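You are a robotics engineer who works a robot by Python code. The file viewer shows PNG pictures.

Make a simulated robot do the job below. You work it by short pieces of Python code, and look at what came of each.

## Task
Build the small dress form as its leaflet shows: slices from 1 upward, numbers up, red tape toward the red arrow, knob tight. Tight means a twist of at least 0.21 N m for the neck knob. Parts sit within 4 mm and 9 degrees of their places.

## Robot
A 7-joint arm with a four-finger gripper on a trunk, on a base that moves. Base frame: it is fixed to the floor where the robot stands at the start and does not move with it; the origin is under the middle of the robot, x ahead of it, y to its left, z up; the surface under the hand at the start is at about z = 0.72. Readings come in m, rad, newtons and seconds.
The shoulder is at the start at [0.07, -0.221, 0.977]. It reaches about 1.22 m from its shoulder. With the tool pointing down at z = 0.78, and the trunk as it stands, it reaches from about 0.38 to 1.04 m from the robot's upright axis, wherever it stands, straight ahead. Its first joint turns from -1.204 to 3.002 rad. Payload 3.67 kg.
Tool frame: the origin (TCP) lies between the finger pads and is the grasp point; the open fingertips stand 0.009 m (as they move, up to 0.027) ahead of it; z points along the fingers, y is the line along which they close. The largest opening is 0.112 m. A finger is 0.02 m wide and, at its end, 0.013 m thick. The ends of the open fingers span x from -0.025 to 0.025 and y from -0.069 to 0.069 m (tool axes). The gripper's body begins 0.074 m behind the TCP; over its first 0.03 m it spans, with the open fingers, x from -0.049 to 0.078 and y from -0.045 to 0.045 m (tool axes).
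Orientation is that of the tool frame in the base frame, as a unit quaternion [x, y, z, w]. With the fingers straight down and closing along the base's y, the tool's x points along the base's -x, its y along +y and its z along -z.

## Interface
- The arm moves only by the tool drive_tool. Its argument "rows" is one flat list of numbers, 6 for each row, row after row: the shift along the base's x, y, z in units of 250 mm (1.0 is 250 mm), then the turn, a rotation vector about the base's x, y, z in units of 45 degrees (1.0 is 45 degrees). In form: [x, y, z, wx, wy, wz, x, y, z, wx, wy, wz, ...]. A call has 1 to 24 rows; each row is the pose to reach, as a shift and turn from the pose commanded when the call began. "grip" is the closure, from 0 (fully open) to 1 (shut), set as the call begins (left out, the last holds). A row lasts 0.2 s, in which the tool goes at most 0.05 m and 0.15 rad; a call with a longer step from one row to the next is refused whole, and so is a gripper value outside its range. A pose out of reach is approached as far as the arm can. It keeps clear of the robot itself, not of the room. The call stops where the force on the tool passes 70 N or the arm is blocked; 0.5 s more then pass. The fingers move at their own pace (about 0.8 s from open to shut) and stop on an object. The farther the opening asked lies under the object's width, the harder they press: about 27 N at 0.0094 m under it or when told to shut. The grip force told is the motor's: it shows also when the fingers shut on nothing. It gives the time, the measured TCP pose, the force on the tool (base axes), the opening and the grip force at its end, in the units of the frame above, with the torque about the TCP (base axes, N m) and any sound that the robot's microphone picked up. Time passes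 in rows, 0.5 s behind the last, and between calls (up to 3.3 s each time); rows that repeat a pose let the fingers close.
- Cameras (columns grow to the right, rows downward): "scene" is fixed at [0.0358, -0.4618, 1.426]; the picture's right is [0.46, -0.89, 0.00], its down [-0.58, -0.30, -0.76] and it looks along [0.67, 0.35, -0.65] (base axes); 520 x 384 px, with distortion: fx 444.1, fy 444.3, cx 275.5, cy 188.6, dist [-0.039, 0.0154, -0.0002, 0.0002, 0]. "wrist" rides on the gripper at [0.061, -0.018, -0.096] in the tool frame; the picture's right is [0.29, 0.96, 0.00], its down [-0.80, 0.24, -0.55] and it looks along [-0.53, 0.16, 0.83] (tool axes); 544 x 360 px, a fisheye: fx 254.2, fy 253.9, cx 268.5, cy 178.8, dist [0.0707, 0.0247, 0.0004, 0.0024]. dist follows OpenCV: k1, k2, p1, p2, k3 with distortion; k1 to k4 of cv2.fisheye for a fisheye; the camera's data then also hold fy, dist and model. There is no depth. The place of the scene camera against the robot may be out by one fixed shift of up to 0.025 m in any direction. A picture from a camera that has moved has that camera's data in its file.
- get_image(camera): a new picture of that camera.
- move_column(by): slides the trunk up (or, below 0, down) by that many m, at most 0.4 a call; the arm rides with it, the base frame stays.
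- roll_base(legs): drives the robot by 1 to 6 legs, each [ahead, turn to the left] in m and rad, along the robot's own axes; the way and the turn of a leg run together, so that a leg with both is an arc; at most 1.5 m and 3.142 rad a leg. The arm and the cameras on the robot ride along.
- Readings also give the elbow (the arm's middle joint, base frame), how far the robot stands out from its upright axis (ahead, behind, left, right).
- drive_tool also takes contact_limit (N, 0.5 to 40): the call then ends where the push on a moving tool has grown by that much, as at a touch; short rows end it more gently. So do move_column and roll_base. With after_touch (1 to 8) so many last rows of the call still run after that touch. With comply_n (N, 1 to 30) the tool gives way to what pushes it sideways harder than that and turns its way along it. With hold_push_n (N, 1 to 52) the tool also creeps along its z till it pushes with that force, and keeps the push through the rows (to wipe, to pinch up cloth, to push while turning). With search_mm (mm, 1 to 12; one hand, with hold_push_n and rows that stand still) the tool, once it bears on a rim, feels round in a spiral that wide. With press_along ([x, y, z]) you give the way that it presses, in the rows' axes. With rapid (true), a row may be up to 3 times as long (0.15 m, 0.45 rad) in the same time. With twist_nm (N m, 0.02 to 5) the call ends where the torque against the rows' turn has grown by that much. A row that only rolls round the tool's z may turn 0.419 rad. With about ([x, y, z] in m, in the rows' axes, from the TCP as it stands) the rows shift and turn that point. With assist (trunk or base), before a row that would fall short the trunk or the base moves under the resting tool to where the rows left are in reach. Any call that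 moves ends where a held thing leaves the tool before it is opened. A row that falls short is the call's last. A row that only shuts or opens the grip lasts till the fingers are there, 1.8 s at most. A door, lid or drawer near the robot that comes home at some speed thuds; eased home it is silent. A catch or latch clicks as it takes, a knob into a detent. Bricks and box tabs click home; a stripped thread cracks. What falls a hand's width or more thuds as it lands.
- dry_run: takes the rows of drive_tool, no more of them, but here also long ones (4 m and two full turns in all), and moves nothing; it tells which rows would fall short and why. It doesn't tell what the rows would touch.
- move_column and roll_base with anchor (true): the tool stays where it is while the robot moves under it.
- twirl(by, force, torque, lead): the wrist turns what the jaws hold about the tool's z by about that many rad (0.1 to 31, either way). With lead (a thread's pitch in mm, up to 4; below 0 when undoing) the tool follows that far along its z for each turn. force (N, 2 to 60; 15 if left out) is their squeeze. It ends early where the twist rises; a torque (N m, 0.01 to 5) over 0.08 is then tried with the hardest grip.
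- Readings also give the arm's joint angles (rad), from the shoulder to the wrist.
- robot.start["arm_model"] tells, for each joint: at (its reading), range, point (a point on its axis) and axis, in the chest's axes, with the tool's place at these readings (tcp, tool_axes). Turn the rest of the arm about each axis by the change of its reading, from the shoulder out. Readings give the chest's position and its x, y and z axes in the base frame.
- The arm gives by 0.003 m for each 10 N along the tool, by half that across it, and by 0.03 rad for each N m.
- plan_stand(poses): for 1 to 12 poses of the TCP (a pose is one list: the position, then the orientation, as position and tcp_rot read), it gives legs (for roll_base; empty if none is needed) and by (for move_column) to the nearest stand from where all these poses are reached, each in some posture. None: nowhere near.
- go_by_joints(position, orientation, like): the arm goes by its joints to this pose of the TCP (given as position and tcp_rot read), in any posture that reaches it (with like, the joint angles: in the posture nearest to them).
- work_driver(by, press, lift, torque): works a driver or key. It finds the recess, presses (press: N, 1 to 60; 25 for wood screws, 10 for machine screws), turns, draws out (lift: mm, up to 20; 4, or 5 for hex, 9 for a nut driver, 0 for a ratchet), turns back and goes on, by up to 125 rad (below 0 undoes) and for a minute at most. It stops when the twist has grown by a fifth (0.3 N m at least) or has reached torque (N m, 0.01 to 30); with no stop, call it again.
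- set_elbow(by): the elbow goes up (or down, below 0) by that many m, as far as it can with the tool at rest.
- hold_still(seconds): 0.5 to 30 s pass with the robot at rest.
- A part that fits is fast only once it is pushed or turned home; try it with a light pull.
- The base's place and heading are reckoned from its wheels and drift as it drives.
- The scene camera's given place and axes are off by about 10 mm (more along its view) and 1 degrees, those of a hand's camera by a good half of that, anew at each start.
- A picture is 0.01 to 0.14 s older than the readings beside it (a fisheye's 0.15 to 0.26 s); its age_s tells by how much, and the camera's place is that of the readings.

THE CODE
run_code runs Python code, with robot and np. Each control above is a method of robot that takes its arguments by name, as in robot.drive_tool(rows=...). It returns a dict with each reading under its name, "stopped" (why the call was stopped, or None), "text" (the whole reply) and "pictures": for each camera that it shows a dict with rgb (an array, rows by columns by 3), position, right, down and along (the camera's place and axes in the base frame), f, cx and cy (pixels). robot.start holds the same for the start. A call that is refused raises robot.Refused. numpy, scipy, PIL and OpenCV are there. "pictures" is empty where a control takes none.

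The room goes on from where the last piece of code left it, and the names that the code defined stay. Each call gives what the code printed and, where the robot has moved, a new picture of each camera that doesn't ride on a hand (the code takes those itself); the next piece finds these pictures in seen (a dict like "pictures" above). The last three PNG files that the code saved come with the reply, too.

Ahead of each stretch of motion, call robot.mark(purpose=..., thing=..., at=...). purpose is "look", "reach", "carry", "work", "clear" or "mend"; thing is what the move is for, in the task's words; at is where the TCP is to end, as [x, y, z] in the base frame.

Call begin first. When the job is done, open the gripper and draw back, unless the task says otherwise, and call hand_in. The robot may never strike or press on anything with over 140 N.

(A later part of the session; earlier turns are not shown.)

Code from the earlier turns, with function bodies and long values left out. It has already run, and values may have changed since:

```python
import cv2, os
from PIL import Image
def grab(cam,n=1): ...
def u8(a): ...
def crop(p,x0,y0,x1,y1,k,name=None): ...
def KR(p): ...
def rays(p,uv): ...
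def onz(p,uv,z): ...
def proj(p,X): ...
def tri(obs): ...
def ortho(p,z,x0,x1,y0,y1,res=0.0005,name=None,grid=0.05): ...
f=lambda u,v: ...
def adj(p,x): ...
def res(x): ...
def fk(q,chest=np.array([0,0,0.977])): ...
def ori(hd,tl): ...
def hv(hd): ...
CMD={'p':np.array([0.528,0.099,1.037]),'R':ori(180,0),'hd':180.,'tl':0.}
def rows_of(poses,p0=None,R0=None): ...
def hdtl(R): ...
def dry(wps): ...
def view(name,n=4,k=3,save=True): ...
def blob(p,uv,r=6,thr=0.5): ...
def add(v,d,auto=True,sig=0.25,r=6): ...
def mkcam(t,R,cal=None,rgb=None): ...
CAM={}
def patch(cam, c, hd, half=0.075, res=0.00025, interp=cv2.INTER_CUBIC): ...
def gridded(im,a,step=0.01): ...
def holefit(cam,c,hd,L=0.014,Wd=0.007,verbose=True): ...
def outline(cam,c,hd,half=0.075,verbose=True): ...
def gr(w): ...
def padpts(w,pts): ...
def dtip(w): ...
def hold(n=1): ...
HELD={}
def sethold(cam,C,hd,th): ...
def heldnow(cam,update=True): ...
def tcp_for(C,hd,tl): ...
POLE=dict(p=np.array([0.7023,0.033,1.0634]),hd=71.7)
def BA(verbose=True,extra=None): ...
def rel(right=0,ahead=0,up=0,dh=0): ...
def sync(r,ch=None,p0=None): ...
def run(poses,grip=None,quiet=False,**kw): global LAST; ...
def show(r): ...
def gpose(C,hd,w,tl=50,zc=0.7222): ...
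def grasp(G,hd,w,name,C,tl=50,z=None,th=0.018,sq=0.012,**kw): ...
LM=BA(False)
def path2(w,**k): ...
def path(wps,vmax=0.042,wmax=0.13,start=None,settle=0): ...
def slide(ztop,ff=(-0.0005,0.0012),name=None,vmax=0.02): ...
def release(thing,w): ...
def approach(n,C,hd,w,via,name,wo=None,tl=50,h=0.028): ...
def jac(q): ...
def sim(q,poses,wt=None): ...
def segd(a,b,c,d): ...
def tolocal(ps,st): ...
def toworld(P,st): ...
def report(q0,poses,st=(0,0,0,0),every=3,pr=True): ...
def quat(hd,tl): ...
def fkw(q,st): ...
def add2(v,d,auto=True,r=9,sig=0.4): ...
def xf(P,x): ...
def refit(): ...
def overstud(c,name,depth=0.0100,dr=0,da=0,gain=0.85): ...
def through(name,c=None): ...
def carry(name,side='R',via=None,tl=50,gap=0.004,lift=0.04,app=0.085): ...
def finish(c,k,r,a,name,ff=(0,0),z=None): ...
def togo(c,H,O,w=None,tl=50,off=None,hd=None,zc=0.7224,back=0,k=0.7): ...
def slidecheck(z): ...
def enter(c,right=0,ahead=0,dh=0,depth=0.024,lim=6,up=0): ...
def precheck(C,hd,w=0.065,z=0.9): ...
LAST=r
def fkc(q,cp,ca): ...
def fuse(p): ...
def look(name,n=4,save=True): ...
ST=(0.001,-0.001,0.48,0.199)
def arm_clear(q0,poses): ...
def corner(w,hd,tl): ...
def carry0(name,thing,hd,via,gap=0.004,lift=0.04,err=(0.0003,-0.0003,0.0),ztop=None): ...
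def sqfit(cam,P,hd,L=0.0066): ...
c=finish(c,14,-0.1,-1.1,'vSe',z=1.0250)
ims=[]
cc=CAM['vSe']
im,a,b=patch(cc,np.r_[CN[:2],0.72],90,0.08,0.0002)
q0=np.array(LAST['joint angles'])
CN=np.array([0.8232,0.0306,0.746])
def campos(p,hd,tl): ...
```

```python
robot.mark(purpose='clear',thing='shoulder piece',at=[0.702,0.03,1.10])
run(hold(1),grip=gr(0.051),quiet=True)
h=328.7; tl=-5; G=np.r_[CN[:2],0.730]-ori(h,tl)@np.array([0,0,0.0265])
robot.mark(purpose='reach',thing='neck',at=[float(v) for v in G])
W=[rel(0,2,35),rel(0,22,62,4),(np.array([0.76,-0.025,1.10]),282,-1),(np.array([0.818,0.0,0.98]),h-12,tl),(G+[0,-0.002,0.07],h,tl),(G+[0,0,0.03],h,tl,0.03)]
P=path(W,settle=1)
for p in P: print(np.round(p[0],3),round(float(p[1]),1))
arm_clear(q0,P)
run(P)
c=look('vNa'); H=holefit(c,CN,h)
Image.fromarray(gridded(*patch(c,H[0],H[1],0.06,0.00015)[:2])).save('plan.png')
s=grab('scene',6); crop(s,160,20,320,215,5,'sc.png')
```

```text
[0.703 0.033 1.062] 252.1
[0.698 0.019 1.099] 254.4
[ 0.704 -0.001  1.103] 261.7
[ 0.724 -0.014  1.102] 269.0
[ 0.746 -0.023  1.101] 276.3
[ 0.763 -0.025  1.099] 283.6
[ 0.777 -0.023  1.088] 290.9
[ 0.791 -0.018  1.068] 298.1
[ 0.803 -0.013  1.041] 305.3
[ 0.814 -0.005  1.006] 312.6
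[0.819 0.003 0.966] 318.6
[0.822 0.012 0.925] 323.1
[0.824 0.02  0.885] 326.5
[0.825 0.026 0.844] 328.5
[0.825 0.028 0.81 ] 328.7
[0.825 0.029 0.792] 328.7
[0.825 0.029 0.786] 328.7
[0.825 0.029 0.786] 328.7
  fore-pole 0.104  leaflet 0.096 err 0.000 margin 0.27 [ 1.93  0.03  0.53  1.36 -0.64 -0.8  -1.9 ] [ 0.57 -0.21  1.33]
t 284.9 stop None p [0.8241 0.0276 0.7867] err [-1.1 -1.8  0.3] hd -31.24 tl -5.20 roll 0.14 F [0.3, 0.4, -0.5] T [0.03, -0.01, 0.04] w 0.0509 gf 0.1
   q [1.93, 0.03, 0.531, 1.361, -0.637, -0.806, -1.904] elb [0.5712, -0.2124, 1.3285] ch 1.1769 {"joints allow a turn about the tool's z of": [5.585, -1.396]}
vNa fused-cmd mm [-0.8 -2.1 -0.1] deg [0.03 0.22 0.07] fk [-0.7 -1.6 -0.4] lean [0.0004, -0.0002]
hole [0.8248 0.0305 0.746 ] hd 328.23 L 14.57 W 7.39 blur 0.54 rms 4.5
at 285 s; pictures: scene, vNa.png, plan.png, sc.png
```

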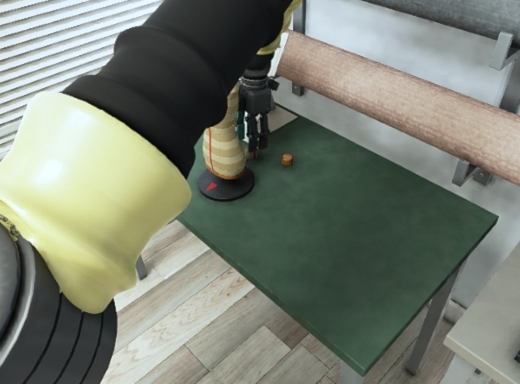

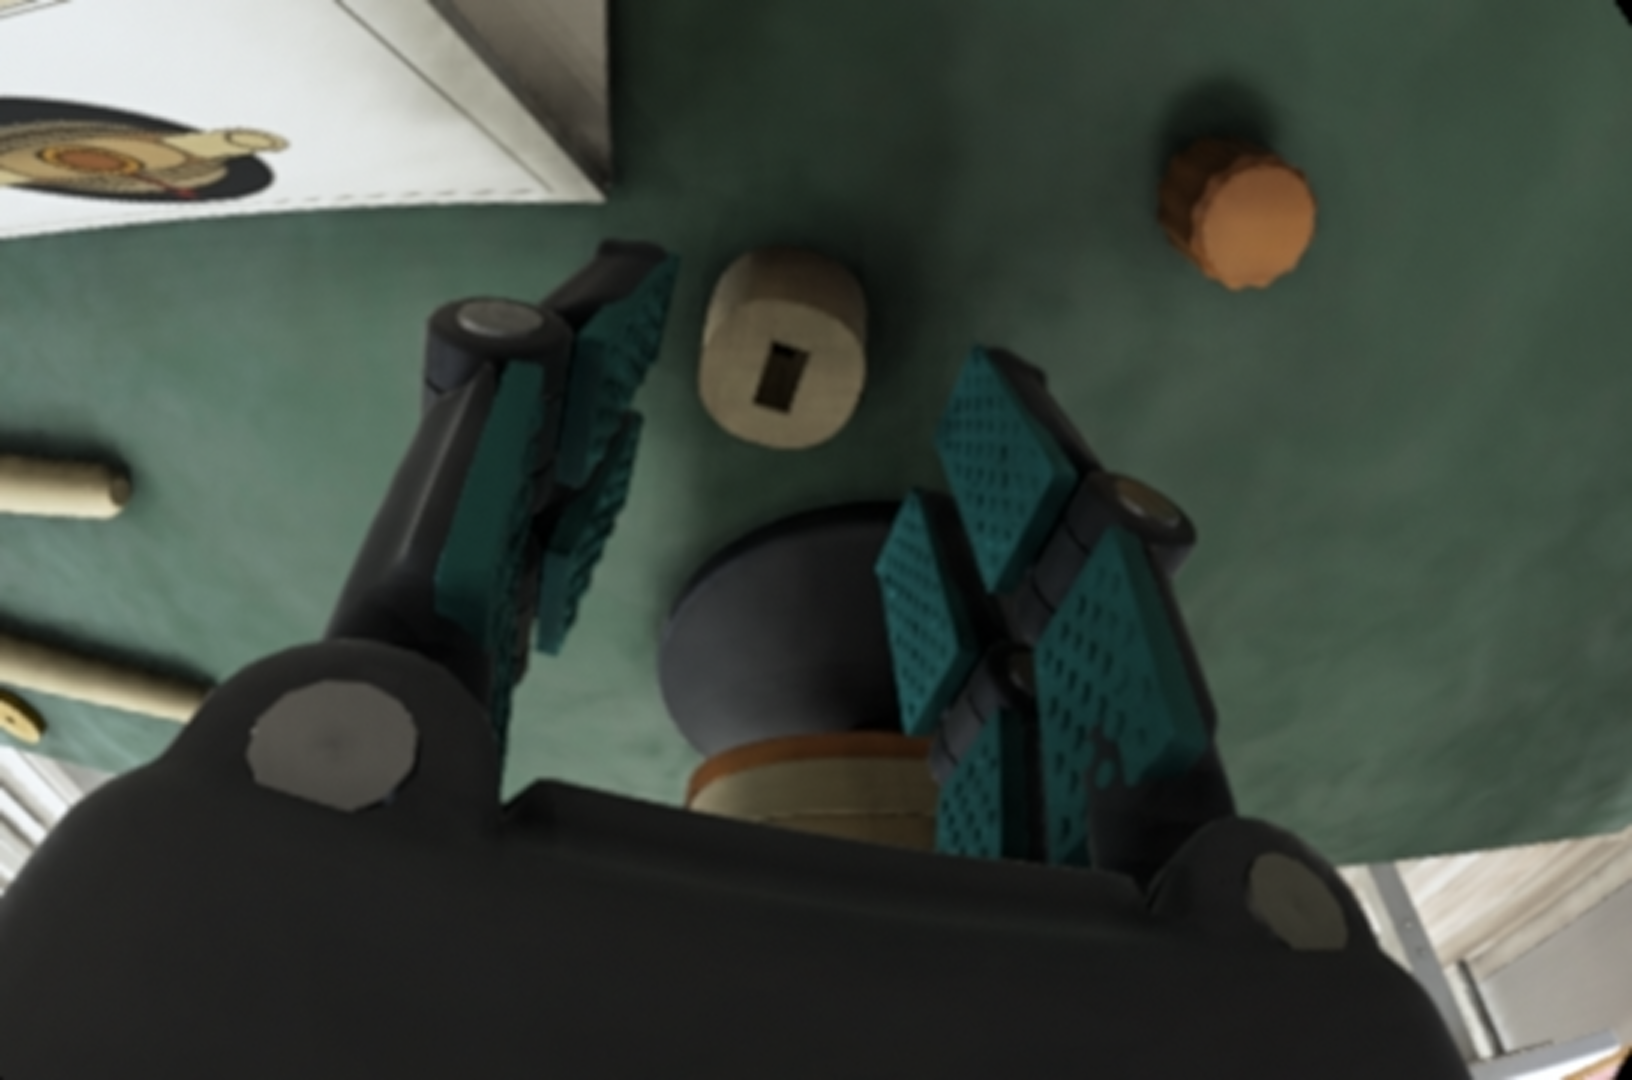

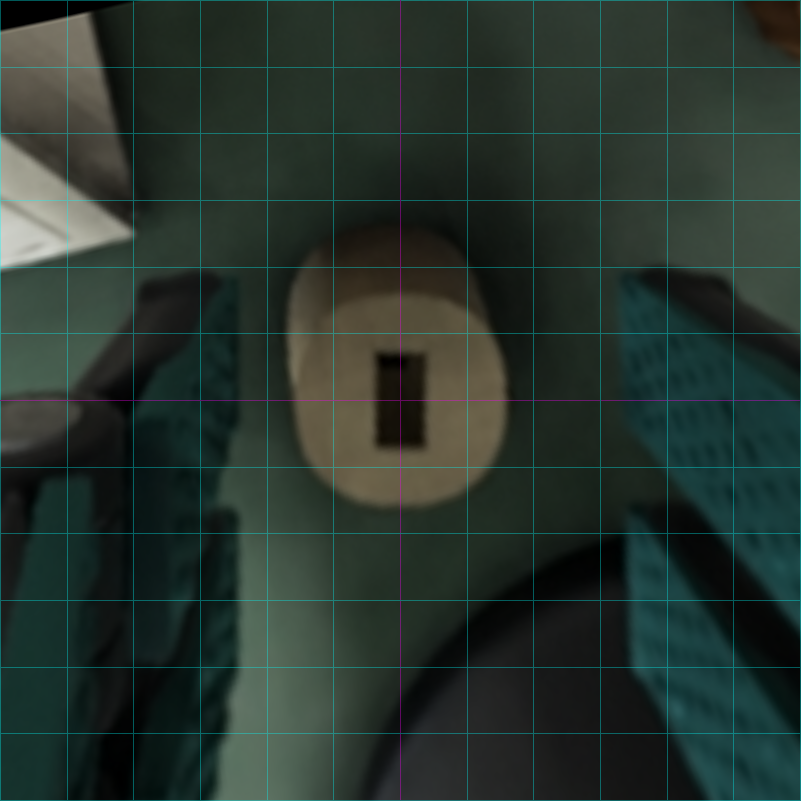

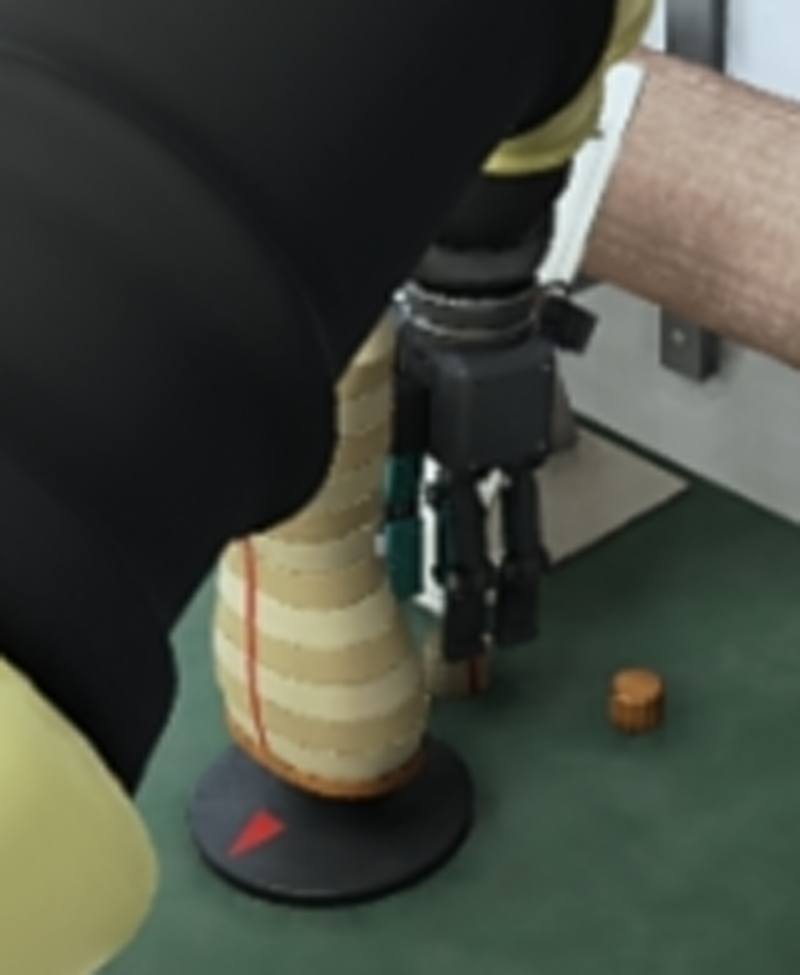

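```python
e=c['t']-CMD['p']; h=328.3
G=np.r_[H[0][:2],0.729]-ori(h,tl)@np.array([0,0,0.0267])-e*[0.6,0.6,0.5]; print(G)
c=grasp(G,h,0.033,'vNb',H[0],tl=tl,z=0.746,th=0.026); print(LAST['text'][:200])
```

```text
[0.8273 0.0306 0.7557]
t 287.0 stop None p [0.8269 0.0297 0.7554] err [-0.4 -0.9 -0.3] hd -31.59 tl -4.88 roll 0.43 F [-0.4, 0.3, 0.6] T [-0.02, -0.06, 0.02] w 0.0332 gf 26.5
   q [1.885, 0.01, 0.513, 1.326, -0.642, -0.787, -1.895] elb [0.5731, -0.2024, 1.3076] ch 1.1769 {'mean force': [0.06, 0.16, 0.03], "joints allow a turn about the tool's z of": [5.585, -1.222]}
vNb fused-cmd mm [-0.1 -1.9 -0.7] deg [-0.48  0.08 -0.02] fk [-0.5 -1.  -0.7] lean [0.0002, -0.0002]
hole [0.8232 0.031  0.746 ] hd 327.26 L 14.45 W 7.65 blur 0.53 rms 6.2
held {'H': array([-0.0038,  0.0001,  0.0093]), 'ax': array([ 0.9963,  0.0177, -0.0838]), 'n': array([-0.0839,  0.0079, -0.9964]), 'th': 0.026, 'dz': np.float64(-0.016312351458465102)}
time_s: 287.0
position: [0.8269, 0.0297, 0.7554]
tcp_rot: [0.961, -0.272, -0.042, -0.008]
force: [-0.4, 0.3, 0.6]
mean force: [0.06, 0.16, 0.03]
torque: [-0.02, -0.06, 0.02]
width: 0.0332
gripper_forc
at 287 s; pictures: scene, vNb.png
```

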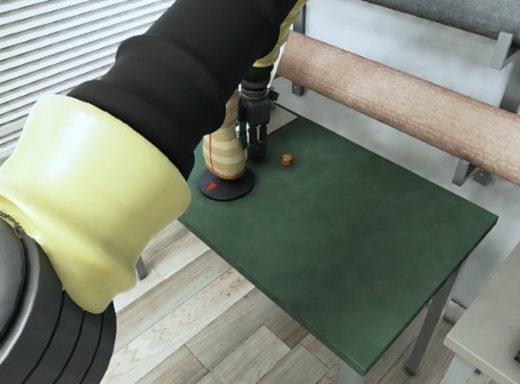

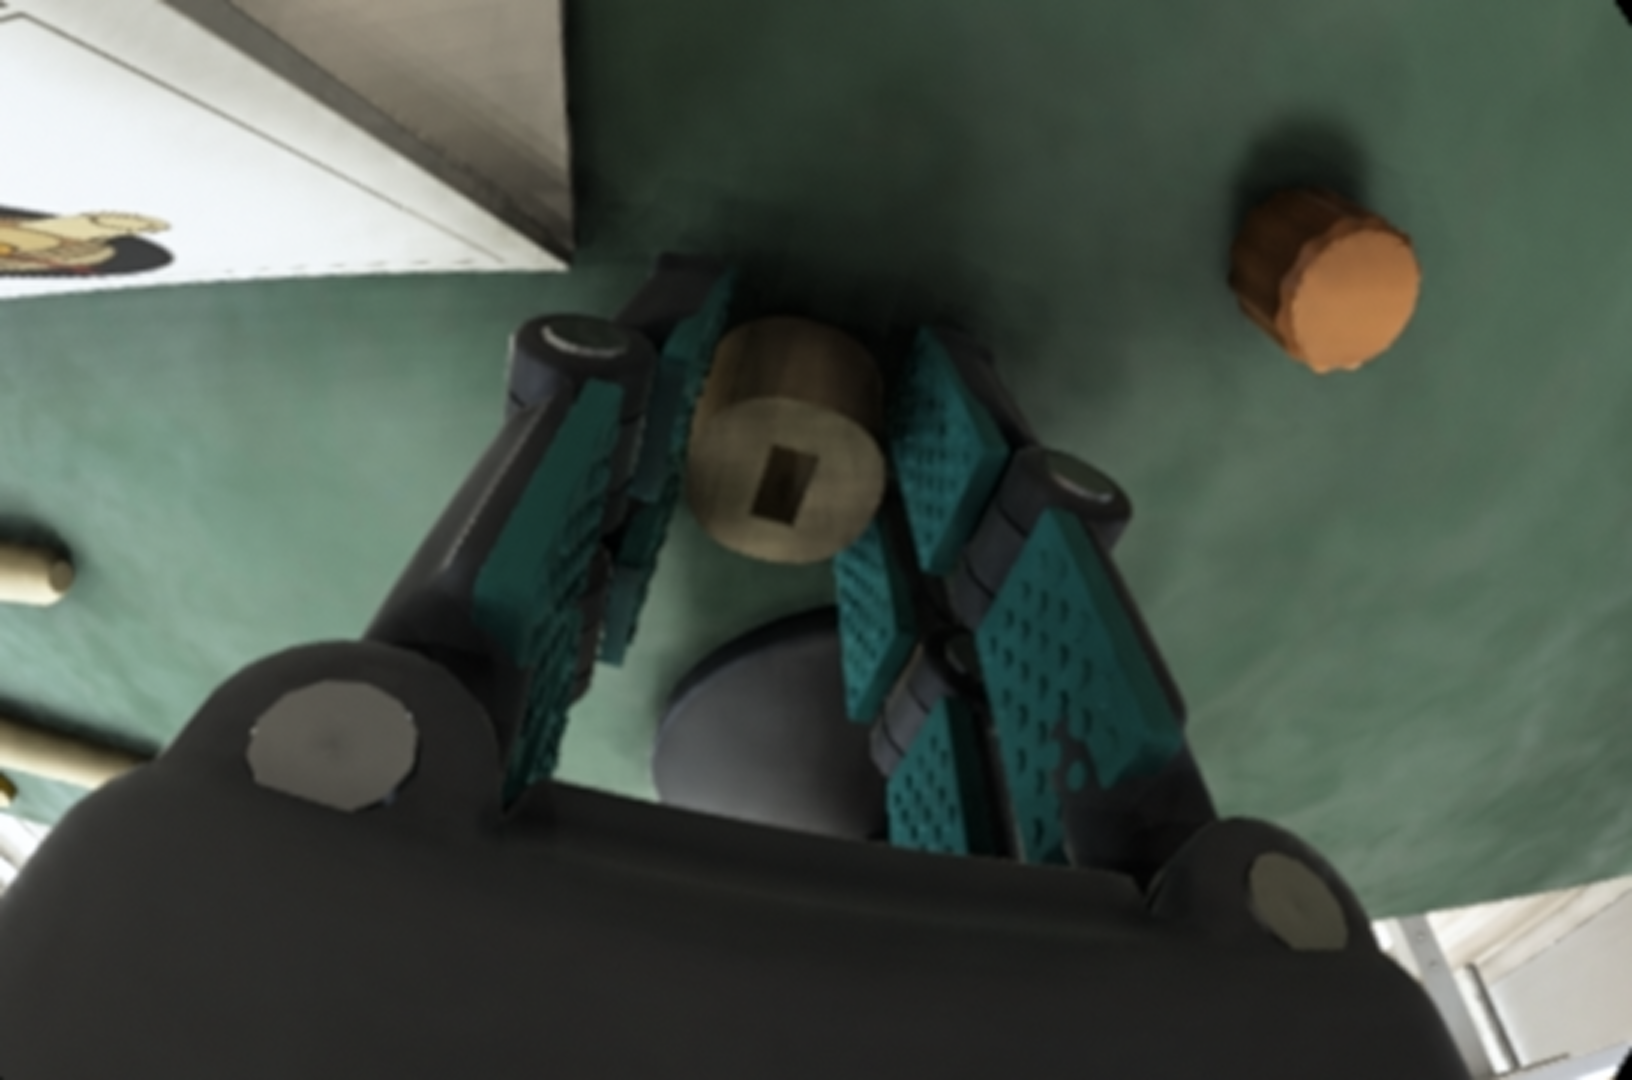

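```python
POLE['p']=np.array([0.7021,0.0334,1.0638])
def carry1(thing,hd,tl,via,gap=0.004,lift=0.04,err=(0.0,-0.0006,-0.0003),ztop=None):
    T=tcp_for(POLE['p']+[0,0,HELD['th']+gap],hd,tl)-np.array(err)
    robot.mark(purpose='carry',thing=thing,at=[float(T[0]),float(T[1]),float(ztop+HELD['H'][2])])
    d=np.array(via[-1][0])-T; d[2]=0; d/=np.linalg.norm(d)
    w=[(CMD['p']+[0,0,lift],CMD['hd'],CMD['tl'],0.03)]+via+[(T+[0,0,0.012]+0.015*d,hd,tl,0.032),(T+[0,0,0.005],hd,tl,0.014),(T,hd,tl,0.005)]
    return path(w,settle=1)
def byhole(c,z13=1.0105):
    A=np.r_[POLE['p'][:2],z13]+0.0513*hv(252.2); X,h,l,w=sqfit(c,A,252.2); Cc=X-0.0513*hv(252.2)
    C=c['t']+c['Rtool']@HELD['H']; d=(Cc-C)*1e3
    print('form centre',Cc,'sq %.2f %.2f'%(l,w),'rel to held hole: right %.2f ahead %.2f'%(d@hv(CMD['hd']-90),d@hv(CMD['hd']))); return d
P=carry1('neck',POLE['hd']+180.8,-5,[((0.818,0.005,0.98),312,-5),((0.775,-0.005,1.115),277,-5)],ztop=1.0505)
for p in P: print(np.round(p[0],3),round(float(p[1]),1))
arm_clear(np.array(LAST['joint angles']),P)
r=run(P); c=through('vNc'); byhole(c)
Image.fromarray(u8(cv2.resize(c['rgb'].astype(np.float32),None,fx=3,fy=3,interpolation=cv2.INTER_CUBIC))).save('w.png')
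s=grab('scene',6); crop(s,160,0,300,130,7,'sc.png')
```

```text
[0.827 0.031 0.77 ] 328.3
[0.827 0.031 0.799] 328.3
[0.827 0.028 0.839] 327.0
[0.825 0.022 0.878] 324.2
[0.823 0.015 0.917] 320.2
[0.82  0.008 0.957] 315.3
[0.816 0.004 0.996] 309.6
[0.81  0.001 1.035] 302.9
[ 0.802 -0.002  1.068] 295.8
[ 0.793 -0.004  1.094] 288.7
[ 0.782 -0.005  1.111] 281.7
[ 0.771 -0.005  1.115] 274.6
[ 0.76  -0.001  1.115] 267.6
[0.747 0.006 1.115] 260.5
[0.726 0.017 1.115] 253.8
[0.708 0.026 1.113] 252.9
[0.701 0.03  1.107] 252.9
[0.701 0.03  1.104] 252.9
[0.701 0.03  1.103] 252.9
[0.701 0.03  1.103] 252.9
  fore-pole 0.102  leaflet 0.087 err 0.000 margin 0.34 [ 2.62 -0.05  0.41  1.8  -0.13 -0.8  -0.79] [ 0.36 -0.18  1.61]
t 291.1 stop None p [0.7008 0.0293 1.1023] err [-0.  -0.3 -0.8] hd 252.82 tl -4.75 roll 0.06 F [0.5, -0.1, -0.5] T [0.03, 0.0, 0.0] w 0.0332 gf 26.4
   q [2.621, -0.051, 0.412, 1.792, -0.133, -0.803, -0.796] elb [0.3585, -0.1756, 1.6102] ch 1.1769 {"joints allow a turn about the tool's z of": [1.047, -2.967]}
vNc fused-cmd mm [ 0.  -1.1 -0.7] deg [-0.23  0.2   0.06] fk [-0.6 -1.6 -1.3] lean [0.0001, -0.0003]
hole top [0.7021 0.0329 1.0934] stud rel: right 0.13 ahead -0.48 up -29.61
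form centre [0.7013 0.0338 1.0105] sq 6.15 6.42 rel to held hole: right 1.03 ahead -0.61
at 291 s; pictures: scene, thr.png, w.png, sc.png
```

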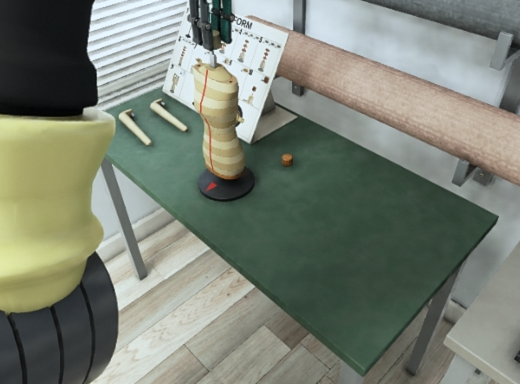

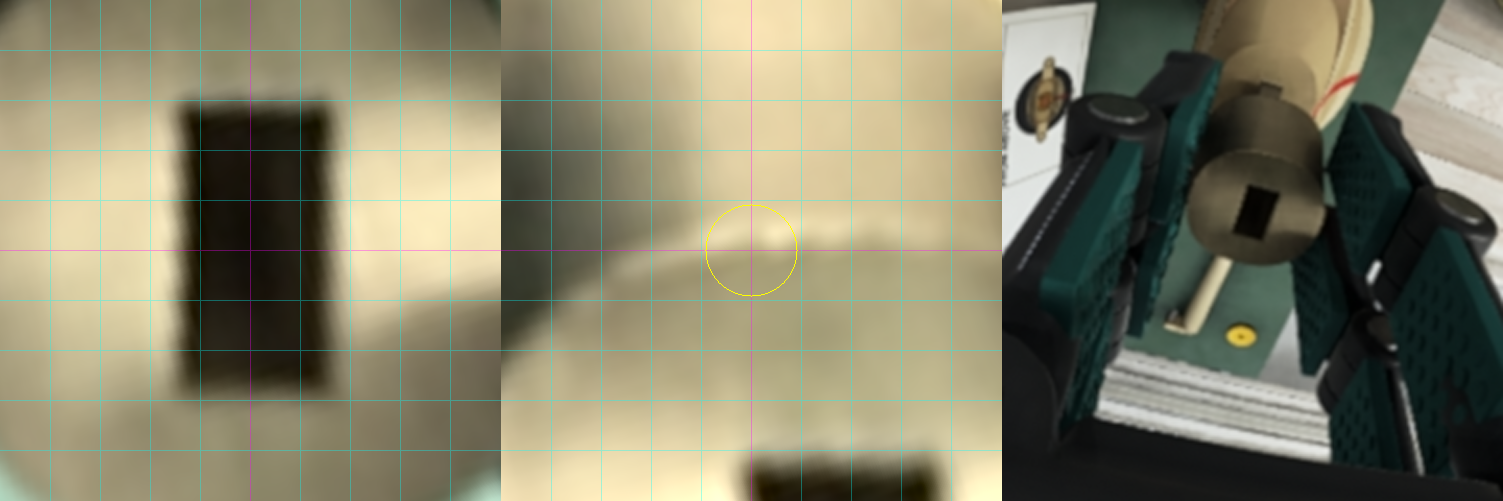

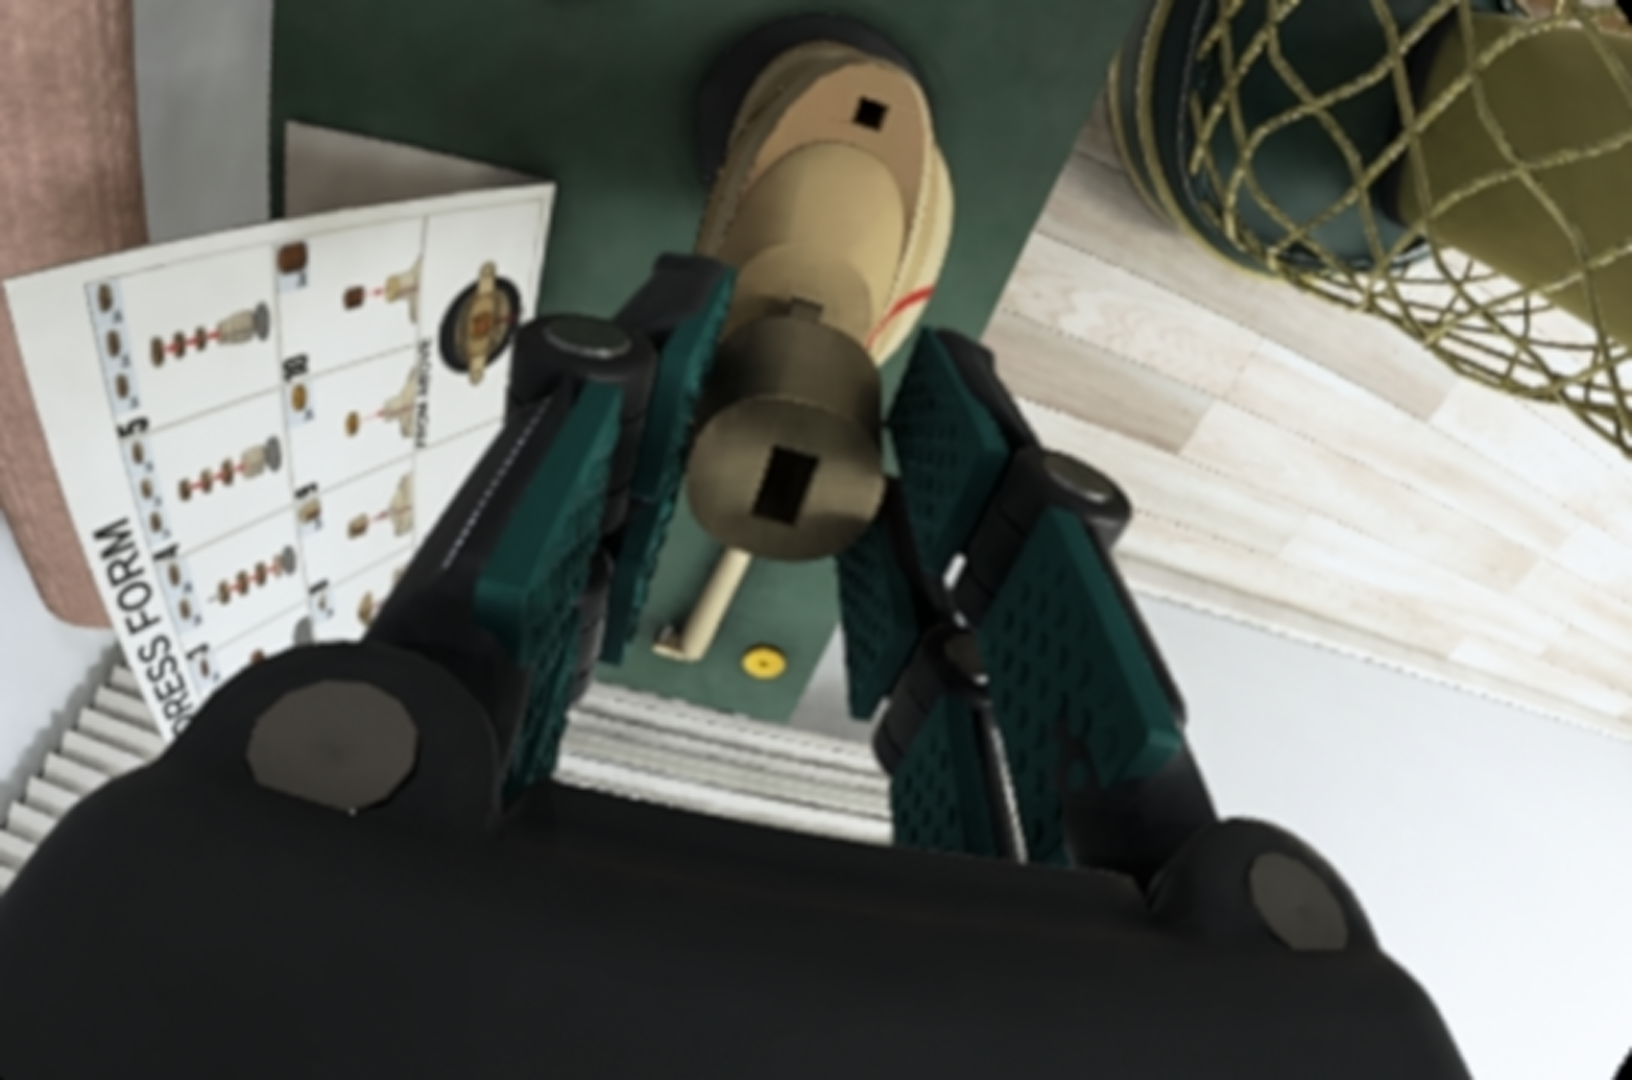

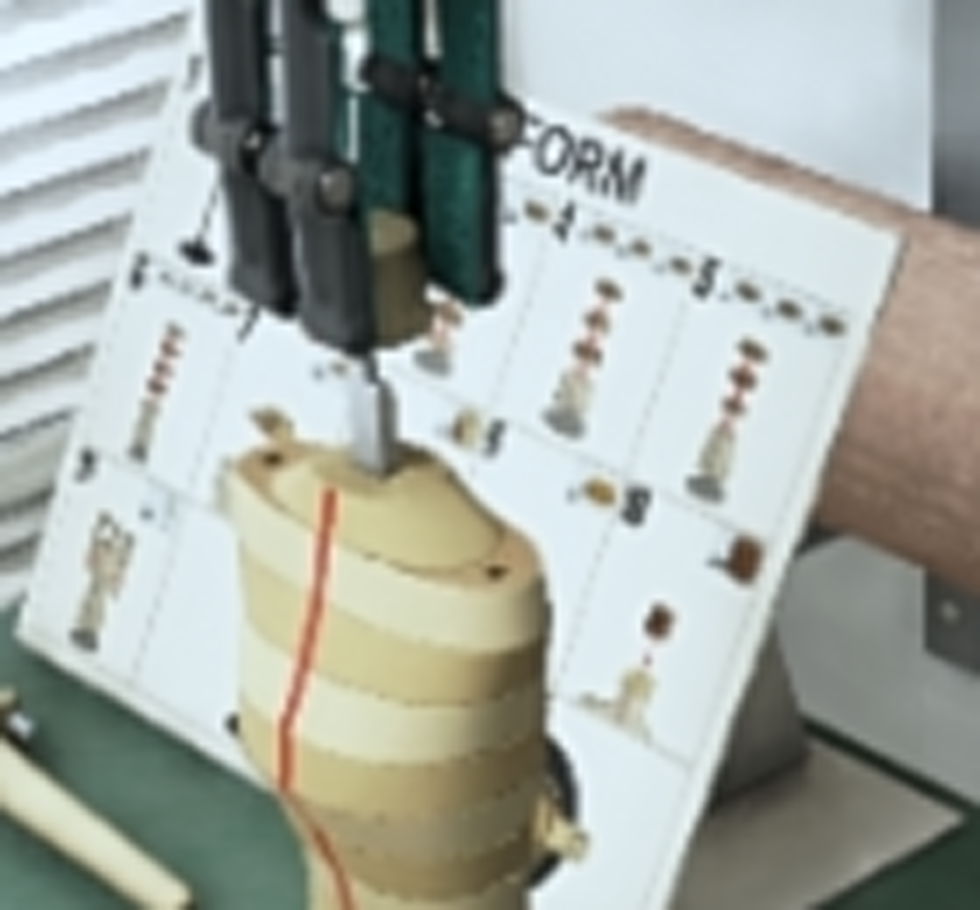

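```python
c=overstud(c,'vNd',gain=0.0,dr=0.3,da=-0.4); byhole(c)
```

```text
t 292.7 stop None p [0.6993 0.0295 1.0885] err [-1.3 -0.5 -0.9] hd 252.82 tl -4.68 roll -0.03 F [-0.4, -0.3, 0.7] T [0.02, -0.02, 0.02] w 0.0332 gf 26.5
   q [2.608, -0.054, 0.407, 1.803, -0.134, -0.777, -0.792] elb [0.3654, -0.1756, 1.6042] ch 1.1769 {"joints allow a turn about the tool's z of": [0.873, -2.967]}
vNd fused-cmd mm [-1.1 -2.  -1. ] deg [-0.24  0.14 -0.11] fk [-1.4 -0.5 -2.1] lean [0.0002, -0.0002]
hole top [0.7009 0.0325 1.0795] stud rel: right -0.90 ahead -1.26 up -15.71
form centre [0.7015 0.0335 1.0105] sq 6.26 6.50 rel to held hole: right -0.29 ahead -1.14
at 293 s; pictures: scene, thr.png
```

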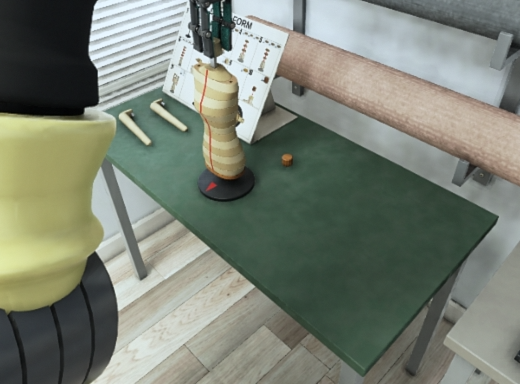

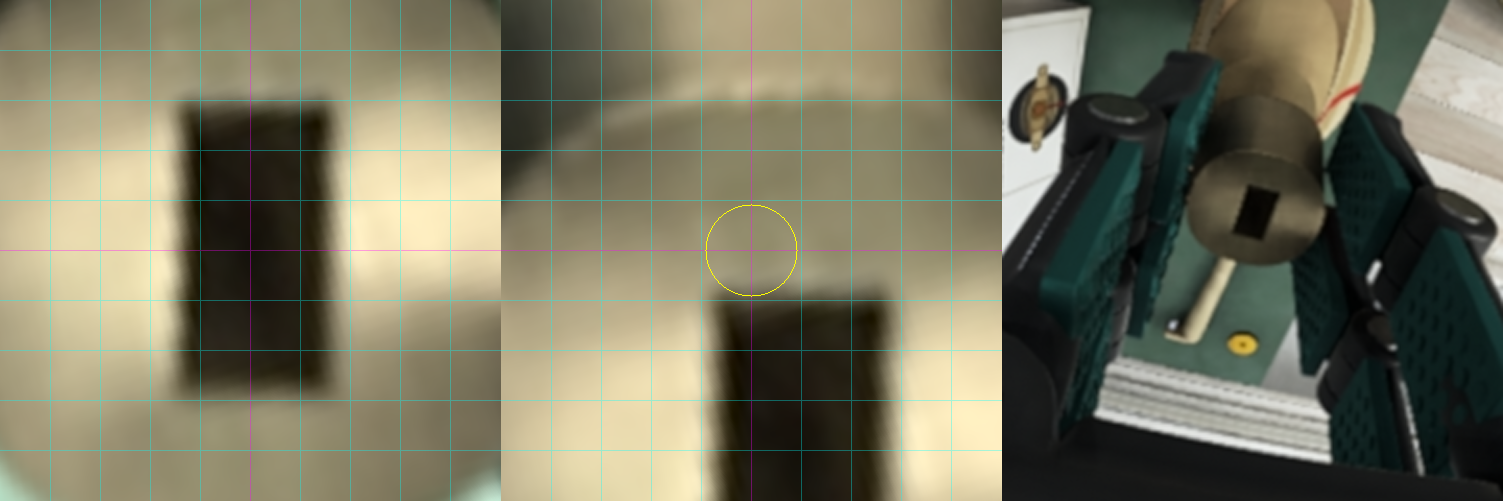

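```python
c=finish(c,15,-0.25,-0.8,'vNe',z=1.0505); byhole(c); print(LAST['text'][:200])
```

```text
t 294.2 stop None p [0.7015 0.0304 1.0743] err [ 0.4 -0.3 -1.4] hd 252.83 tl -4.65 roll 0.13 F [-0.4, -0.4, -0.5] T [-0.02, -0.03, -0.02] w 0.0332 gf 26.4
   q [2.59, -0.061, 0.405, 1.806, -0.138, -0.756, -0.789] elb [0.3707, -0.1728, 1.5994] ch 1.1769 {"joints allow a turn about the tool's z of": [0.873, -2.967]}
t 295.4 stop None p [0.7012 0.0288 1.0589] err [ 0.1 -1.9 -0.8] hd 252.83 tl -4.81 roll 0.15 F [0.1, -0.3, 3.5] T [0.0, 0.08, 0.0] w 0.0332 gf 26.9
   q [2.571, -0.066, 0.401, 1.812, -0.14, -0.73, -0.789] elb [0.3786, -0.1701, 1.5933] ch 1.177 {"joints allow a turn about the tool's z of": [0.873, -2.967]}
vNe fused-cmd mm [ 0.2 -1.5 -0.3] deg [-0.14  0.24 -0.07] fk [-0.3 -2.  -2.4] lean [-0.0001, -0.0002]
top at [0.7025 0.0336 1.0504] wanted 1.0505
form centre [0.7023 0.033  1.0105] sq 6.41 6.59 rel to held hole: right 0.07 ahead 0.62
time_s: 295.4
position: [0.7012, 0.0288, 1.0589]
tcp_rot: [-0.593, 0.804, 0.026, 0.033]
force: [0.1, -0.3, 3.5]
torque: [0.0, 0.08, 0.0]
width: 0.0332
gripper_force: 26.9
joint angles: [2.571, -0.066,
at 295 s; pictures: scene, vNe.png, sc.png
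```

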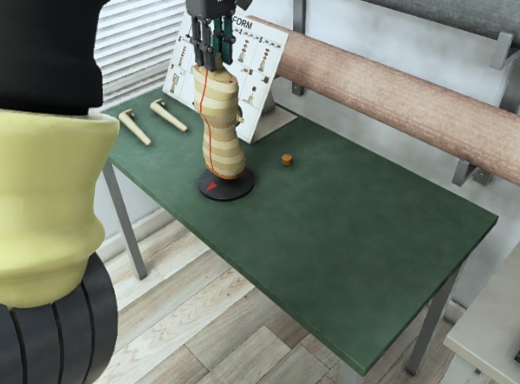

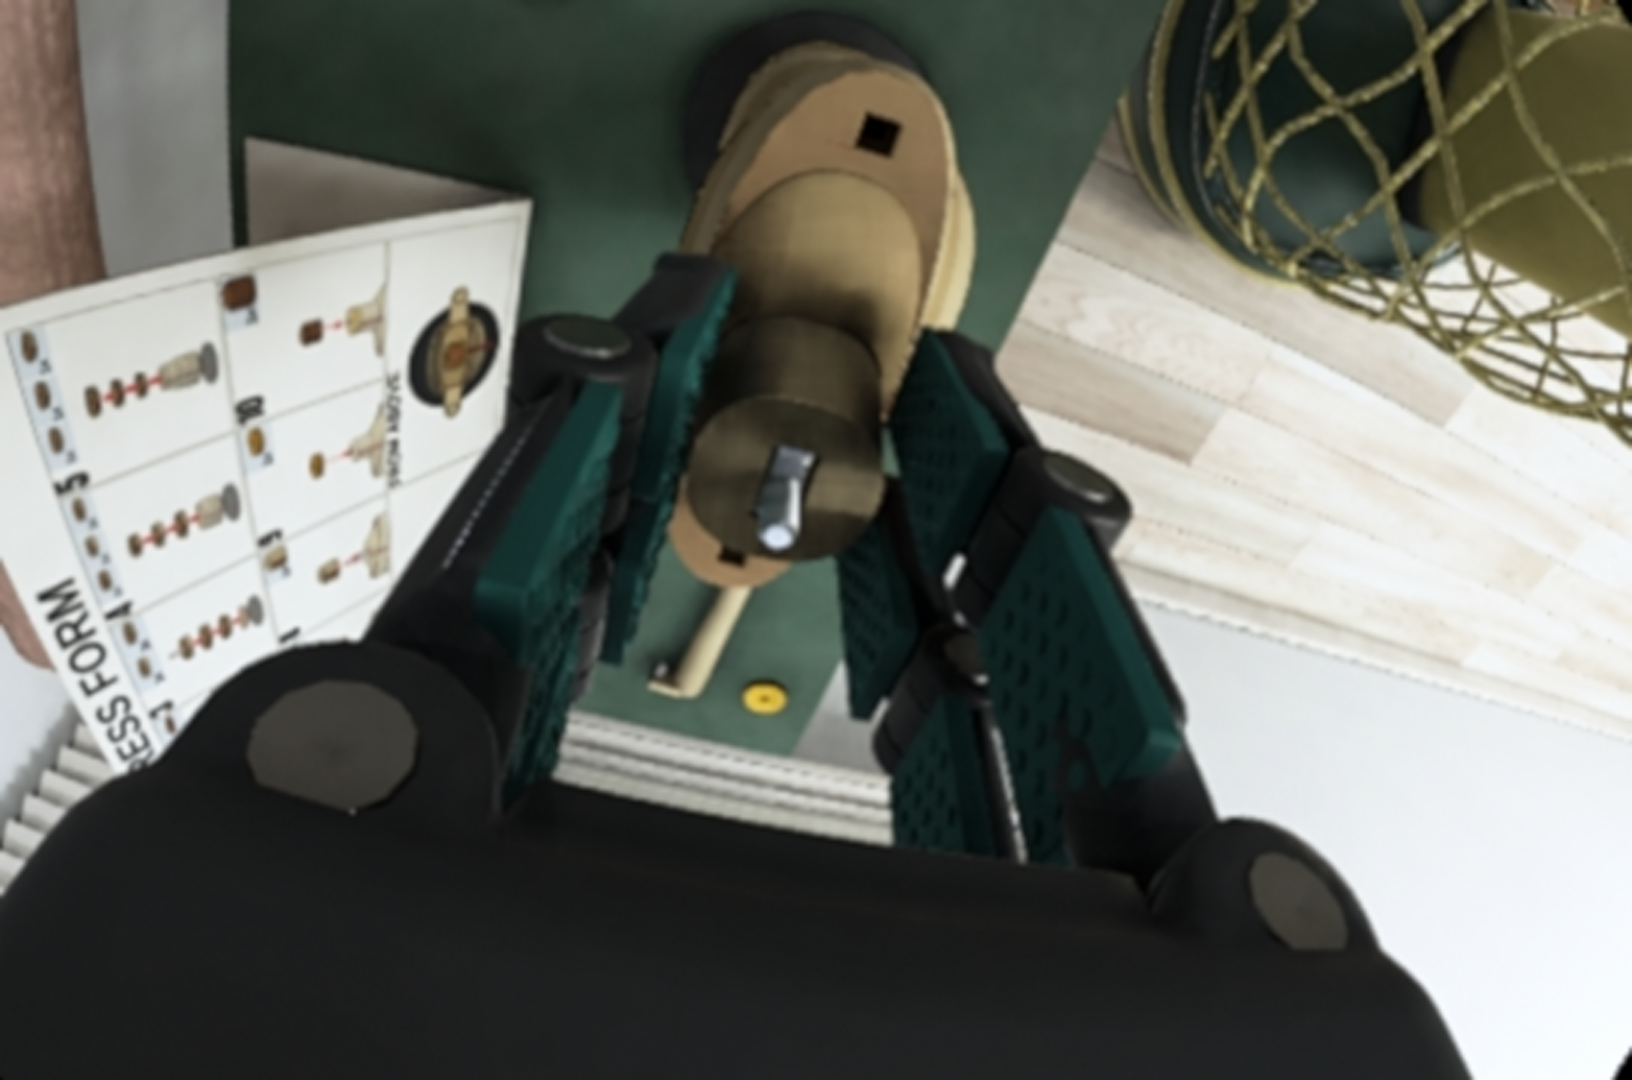

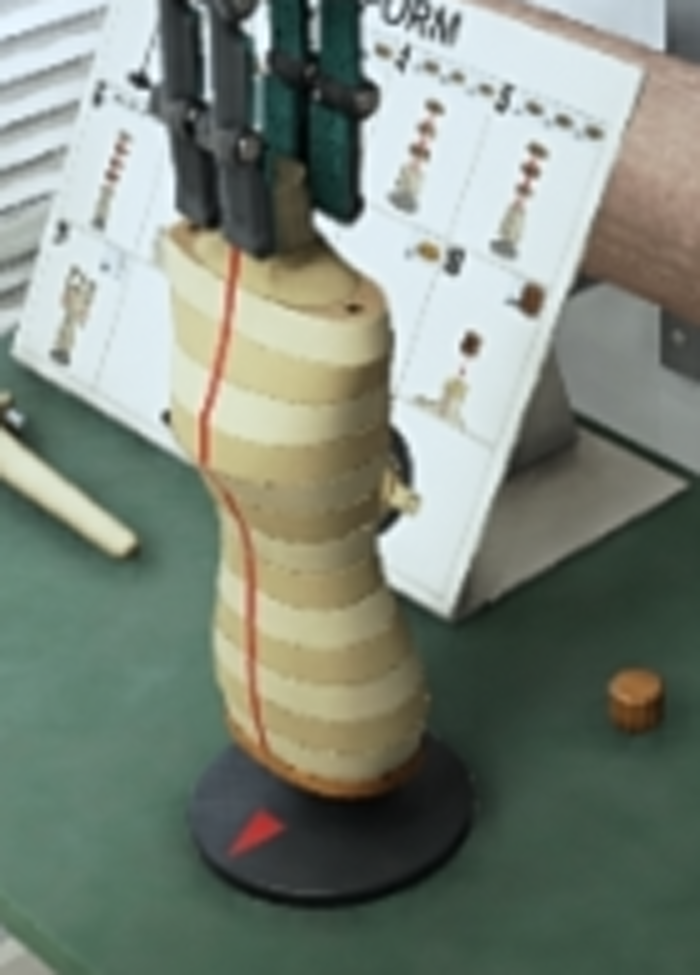

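```python
print(list(CAM.keys()))
Pm=np.array([0.82,0.37,0.729])
for k,cc in CAM.items():
    uv=proj(cc,np.array([[0.81,0.44,0.73],[0.90,0.40,0.73],[0.741,0.477,0.73]]))
    ins=[(0<u<544 and 0<v<360) for u,v in uv]
    if any(ins): print(k,np.round(cc['position'],2),'d %.2f'%np.linalg.norm(cc['position']-Pm),np.round(uv).tolist())
```

```text
['S', 'vA', 'vB', 'vC', 'vD', 'w0', 'vE', 'vF', 'vG', 'vH', 'vI', 'vJ', 'vK', 'vL', 'vM', 'vN', 'v1a', 'v1b', 'v1c', 'v1d', 'v1e', 'v1f', 'v1g', 'v2a', 'v2b', 'v2c', 'v2d', 'v2e', 'v3a', 'v3b', 'v3c', 'v3d', 'v3e', 'v3f', 'v3g', 'v4a', 'v4b', 'v4c', 'v4d', 'v4e', 'v5a', 'v5b', 'v5c', 'v5d', 'v5e', 'v5f', 'v6a', 'v6b', 'v6c', 'v6d', 'v6e', 'v7a', 'v7b', 'v7c', 'v7d', 'v7e', 'v7f', 'v8a', 'v8b', 'v8c', 'v8d', 'v8e', 'v9a', 'v9b', 'v9c', 'v9d', 'v10a', 'v10b', 'v10c', 'v10d', 'v11a', 'v11b', 'v11c', 'v11d', 'v12a', 'v12b', 'v12c', 'v12d', 'v12e', 'v13a', 'v13b', 'v13c', 'v13d', 'v13e', 'vSa', 'vSb', 'vSc', 'vSd', 'vSe', 'vNa', 'vNb', 'vNc', 'vNd', 'vNe']
S [ 0.02 -0.46  1.43] d 1.34 [[127.0, 118.0], [157.0, 106.0], [101.0, 126.0]]
vA [0.6  0.05 1.23] d 0.63 [[430.0, 120.0], [433.0, 161.0], [427.0, 87.0]]
vB [ 0.65 -0.05  1.23] d 0.67 [[273.0, 45.0], [307.0, 60.0], [247.0, 33.0]]
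w0 [0.47 0.08 1.14] d 0.61 [[369.0, 233.0], [338.0, 255.0], [397.0, 216.0]]
vG [ 0.65 -0.08  1.22] d 0.68 [[262.0, 32.0], [296.0, 45.0], [235.0, 21.0]]
vH [ 0.65 -0.08  1.21] d 0.68 [[262.0, 32.0], [296.0, 45.0], [235.0, 21.0]]
vI [0.68 0.   1.21] d 0.62 [[255.0, 52.0], [292.0, 67.0], [226.0, 40.0]]
vJ [0.68 0.   1.19] d 0.61 [[258.0, 48.0], [296.0, 64.0], [229.0, 36.0]]
vK [0.68 0.   1.17] d 0.59 [[260.0, 42.0], [299.0, 58.0], [230.0, 29.0]]
vL [0.68 0.   1.03] d 0.49 [[276.0, -10.0], [323.0, 10.0], [238.0, -25.0]]
v1e [0.68 0.   1.21] d 0.62 [[256.0, 53.0], [293.0, 68.0], [227.0, 41.0]]
v1f [0.68 0.   1.19] d 0.61 [[258.0, 48.0], [295.0, 63.0], [228.0, 36.0]]
v2c [ 0.68 -0.    1.21] d 0.63 [[256.0, 53.0], [293.0, 68.0], [228.0, 41.0]]
v2d [ 0.68 -0.    1.2 ] d 0.61 [[257.0, 50.0], [295.0, 65.0], [228.0, 37.0]]
v4c [ 0.68 -0.    1.21] d 0.63 [[255.0, 52.0], [292.0, 67.0], [227.0, 40.0]]
v4d [ 0.68 -0.    1.2 ] d 0.62 [[256.0, 48.0], [294.0, 63.0], [227.0, 36.0]]
v5c [ 0.67 -0.01  1.21] d 0.63 [[256.0, 52.0], [293.0, 67.0], [228.0, 40.0]]
v5d [ 0.67 -0.01  1.2 ] d 0.62 [[257.0, 48.0], [294.0, 63.0], [228.0, 36.0]]
v5e [ 0.67 -0.01  1.19] d 0.62 [[258.0, 47.0], [295.0, 62.0], [229.0, 34.0]]
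v6c [ 0.67 -0.01  1.22] d 0.63 [[256.0, 53.0], [292.0, 67.0], [227.0, 41.0]]
v6d [ 0.67 -0.    1.2 ] d 0.62 [[257.0, 49.0], [294.0, 64.0], [228.0, 37.0]]
v6e [ 0.67 -0.01  1.02] d 0.49 [[275.0, -16.0], [323.0, 4.0], [237.0, -31.0]]
v7d [ 0.67 -0.    1.22] d 0.63 [[260.0, 54.0], [296.0, 68.0], [232.0, 42.0]]
v7e [ 0.67 -0.    1.2 ] d 0.62 [[261.0, 50.0], [298.0, 65.0], [232.0, 38.0]]
v7f [ 0.68 -0.    1.03] d 0.50 [[277.0, -7.0], [324.0, 12.0], [241.0, -22.0]]
v8c [ 0.67 -0.    1.21] d 0.63 [[258.0, 52.0], [295.0, 67.0], [230.0, 40.0]]
v8d [ 0.67 -0.    1.2 ] d 0.62 [[260.0, 49.0], [297.0, 64.0], [231.0, 36.0]]
v8e [ 0.67 -0.    1.05] d 0.51 [[276.0, -2.0], [322.0, 18.0], [240.0, -16.0]]
v9c [0.67 0.   1.21] d 0.62 [[259.0, 54.0], [296.0, 68.0], [230.0, 41.0]]
v9d [0.67 0.   1.06] d 0.52 [[273.0, 7.0], [318.0, 26.0], [238.0, -7.0]]
v10c [0.67 0.   1.21] d 0.62 [[260.0, 52.0], [297.0, 67.0], [231.0, 40.0]]
v10d [0.67 0.   1.08] d 0.53 [[272.0, 12.0], [316.0, 30.0], [237.0, -2.0]]
v11c [ 0.67 -0.    1.21] d 0.62 [[258.0, 53.0], [295.0, 68.0], [230.0, 41.0]]
v11d [0.67 0.   1.1 ] d 0.54 [[269.0, 19.0], [311.0, 37.0], [235.0, 5.0]]
v12c [ 0.7  -0.03  1.19] d 0.62 [[227.0, 230.0], [191.0, 219.0], [254.0, 240.0]]
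v12d [ 0.7  -0.03  1.18] d 0.61 [[226.0, 234.0], [189.0, 222.0], [254.0, 244.0]]
v12e [ 0.7  -0.03  1.1 ] d 0.56 [[222.0, 258.0], [181.0, 246.0], [252.0, 268.0]]
v13c [ 0.7  -0.03  1.19] d 0.62 [[227.0, 229.0], [190.0, 217.0], [254.0, 239.0]]
v13d [ 0.7  -0.03  1.18] d 0.61 [[226.0, 234.0], [188.0, 222.0], [253.0, 244.0]]
v13e [ 0.7  -0.03  1.12] d 0.57 [[223.0, 252.0], [182.0, 239.0], [253.0, 262.0]]
vSc [ 0.7  -0.03  1.2 ] d 0.63 [[228.0, 229.0], [191.0, 218.0], [255.0, 239.0]]
vSd [ 0.7  -0.03  1.18] d 0.61 [[227.0, 233.0], [190.0, 222.0], [255.0, 243.0]]
vSe [ 0.7  -0.03  1.14] d 0.58 [[226.0, 245.0], [186.0, 233.0], [255.0, 255.0]]
vNa [0.89 0.01 0.88] d 0.40 [[-20.0, 209.0], [-58.0, 150.0], [4.0, 242.0]]
vNc [ 0.7  -0.04  1.2 ] d 0.63 [[230.0, 211.0], [194.0, 199.0], [256.0, 221.0]]
vNd [ 0.69 -0.04  1.18] d 0.62 [[229.0, 215.0], [193.0, 203.0], [256.0, 225.0]]
vNe [ 0.7  -0.04  1.15] d 0.60 [[228.0, 222.0], [190.0, 210.0], [255.0, 232.0]]
at 295 s; pictures: none, as the robot has not moved
```

```python
ims=[]
for nm in ['vI','v11d','v9d','vSe']:
    im,a,b=patch(CAM[nm],np.array([0.815,0.36,0.729]),72,0.14,0.0005); ims.append(gridded(im,a,0.02))
Image.fromarray(np.vstack([np.hstack(ims[:2]),np.hstack(ims[2:])])).save('plan.png')
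# leaflet
BR,TR,BL=LM['lBR'],LM['lTR'],LM['lBL']
def leaf(cam,res=0.0004):
    ex=BR-BL; ey=TR-BR; nx=int(np.linalg.norm(ex)/res); ny=int(np.linalg.norm(ey)/res)
    a,b=np.meshgrid(np.linspace(0,1,nx),np.linspace(1,0,ny)); P=BL+a.reshape(-1,1)*ex+b.reshape(-1,1)*ey
    uv=proj(cam,P).astype(np.float32)
    return cv2.remap(cam['rgb'].astype(np.float32),uv[:,0].reshape(a.shape),uv[:,1].reshape(a.shape),cv2.INTER_CUBIC)
best=[]
P11=BL+0.1*(BR-BL)+0.15*(TR-BR)
for k,cc in CAM.items():
    uv=proj(cc,P11)[0]
    if 10<uv[0]<534 and 10<uv[1]<350: best.append((np.linalg.norm(cc['position']-P11),k,np.round(uv)))
print(sorted(best,key=lambda x:x[0])[:12])
Image.fromarray(u8(np.vstack([leaf(CAM['v11d']),leaf(CAM['vK'])]))).save('leaf.png')
```

```text
[(np.float64(0.6009951846980209), 'v8e', array([371.,  11.])), (np.float64(0.6086753855290687), 'v9d', array([366.,  19.])), (np.float64(0.6155993617880391), 'v10d', array([363.,  23.])), (np.float64(0.6269000182390615), 'v11d', array([357.,  29.])), (np.float64(0.6343834247965727), 'v12e', array([137., 258.])), (np.float64(0.6406097205809872), 'v13e', array([139., 251.])), (np.float64(0.6538428939389465), 'vSe', array([145., 245.])), (np.float64(0.6651213706452853), 'vK', array([342.,  50.])), (np.float64(0.6705726063018521), 'vNe', array([150., 221.])), (np.float64(0.6764470354947827), 'v13d', array([148., 233.])), (np.float64(0.678659326708556), 'v1f', array([337.,  55.])), (np.float64(0.6788823743729456), 'vJ', array([337.,  55.]))]
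at 295 s; pictures: plan.png, leaf.png
```

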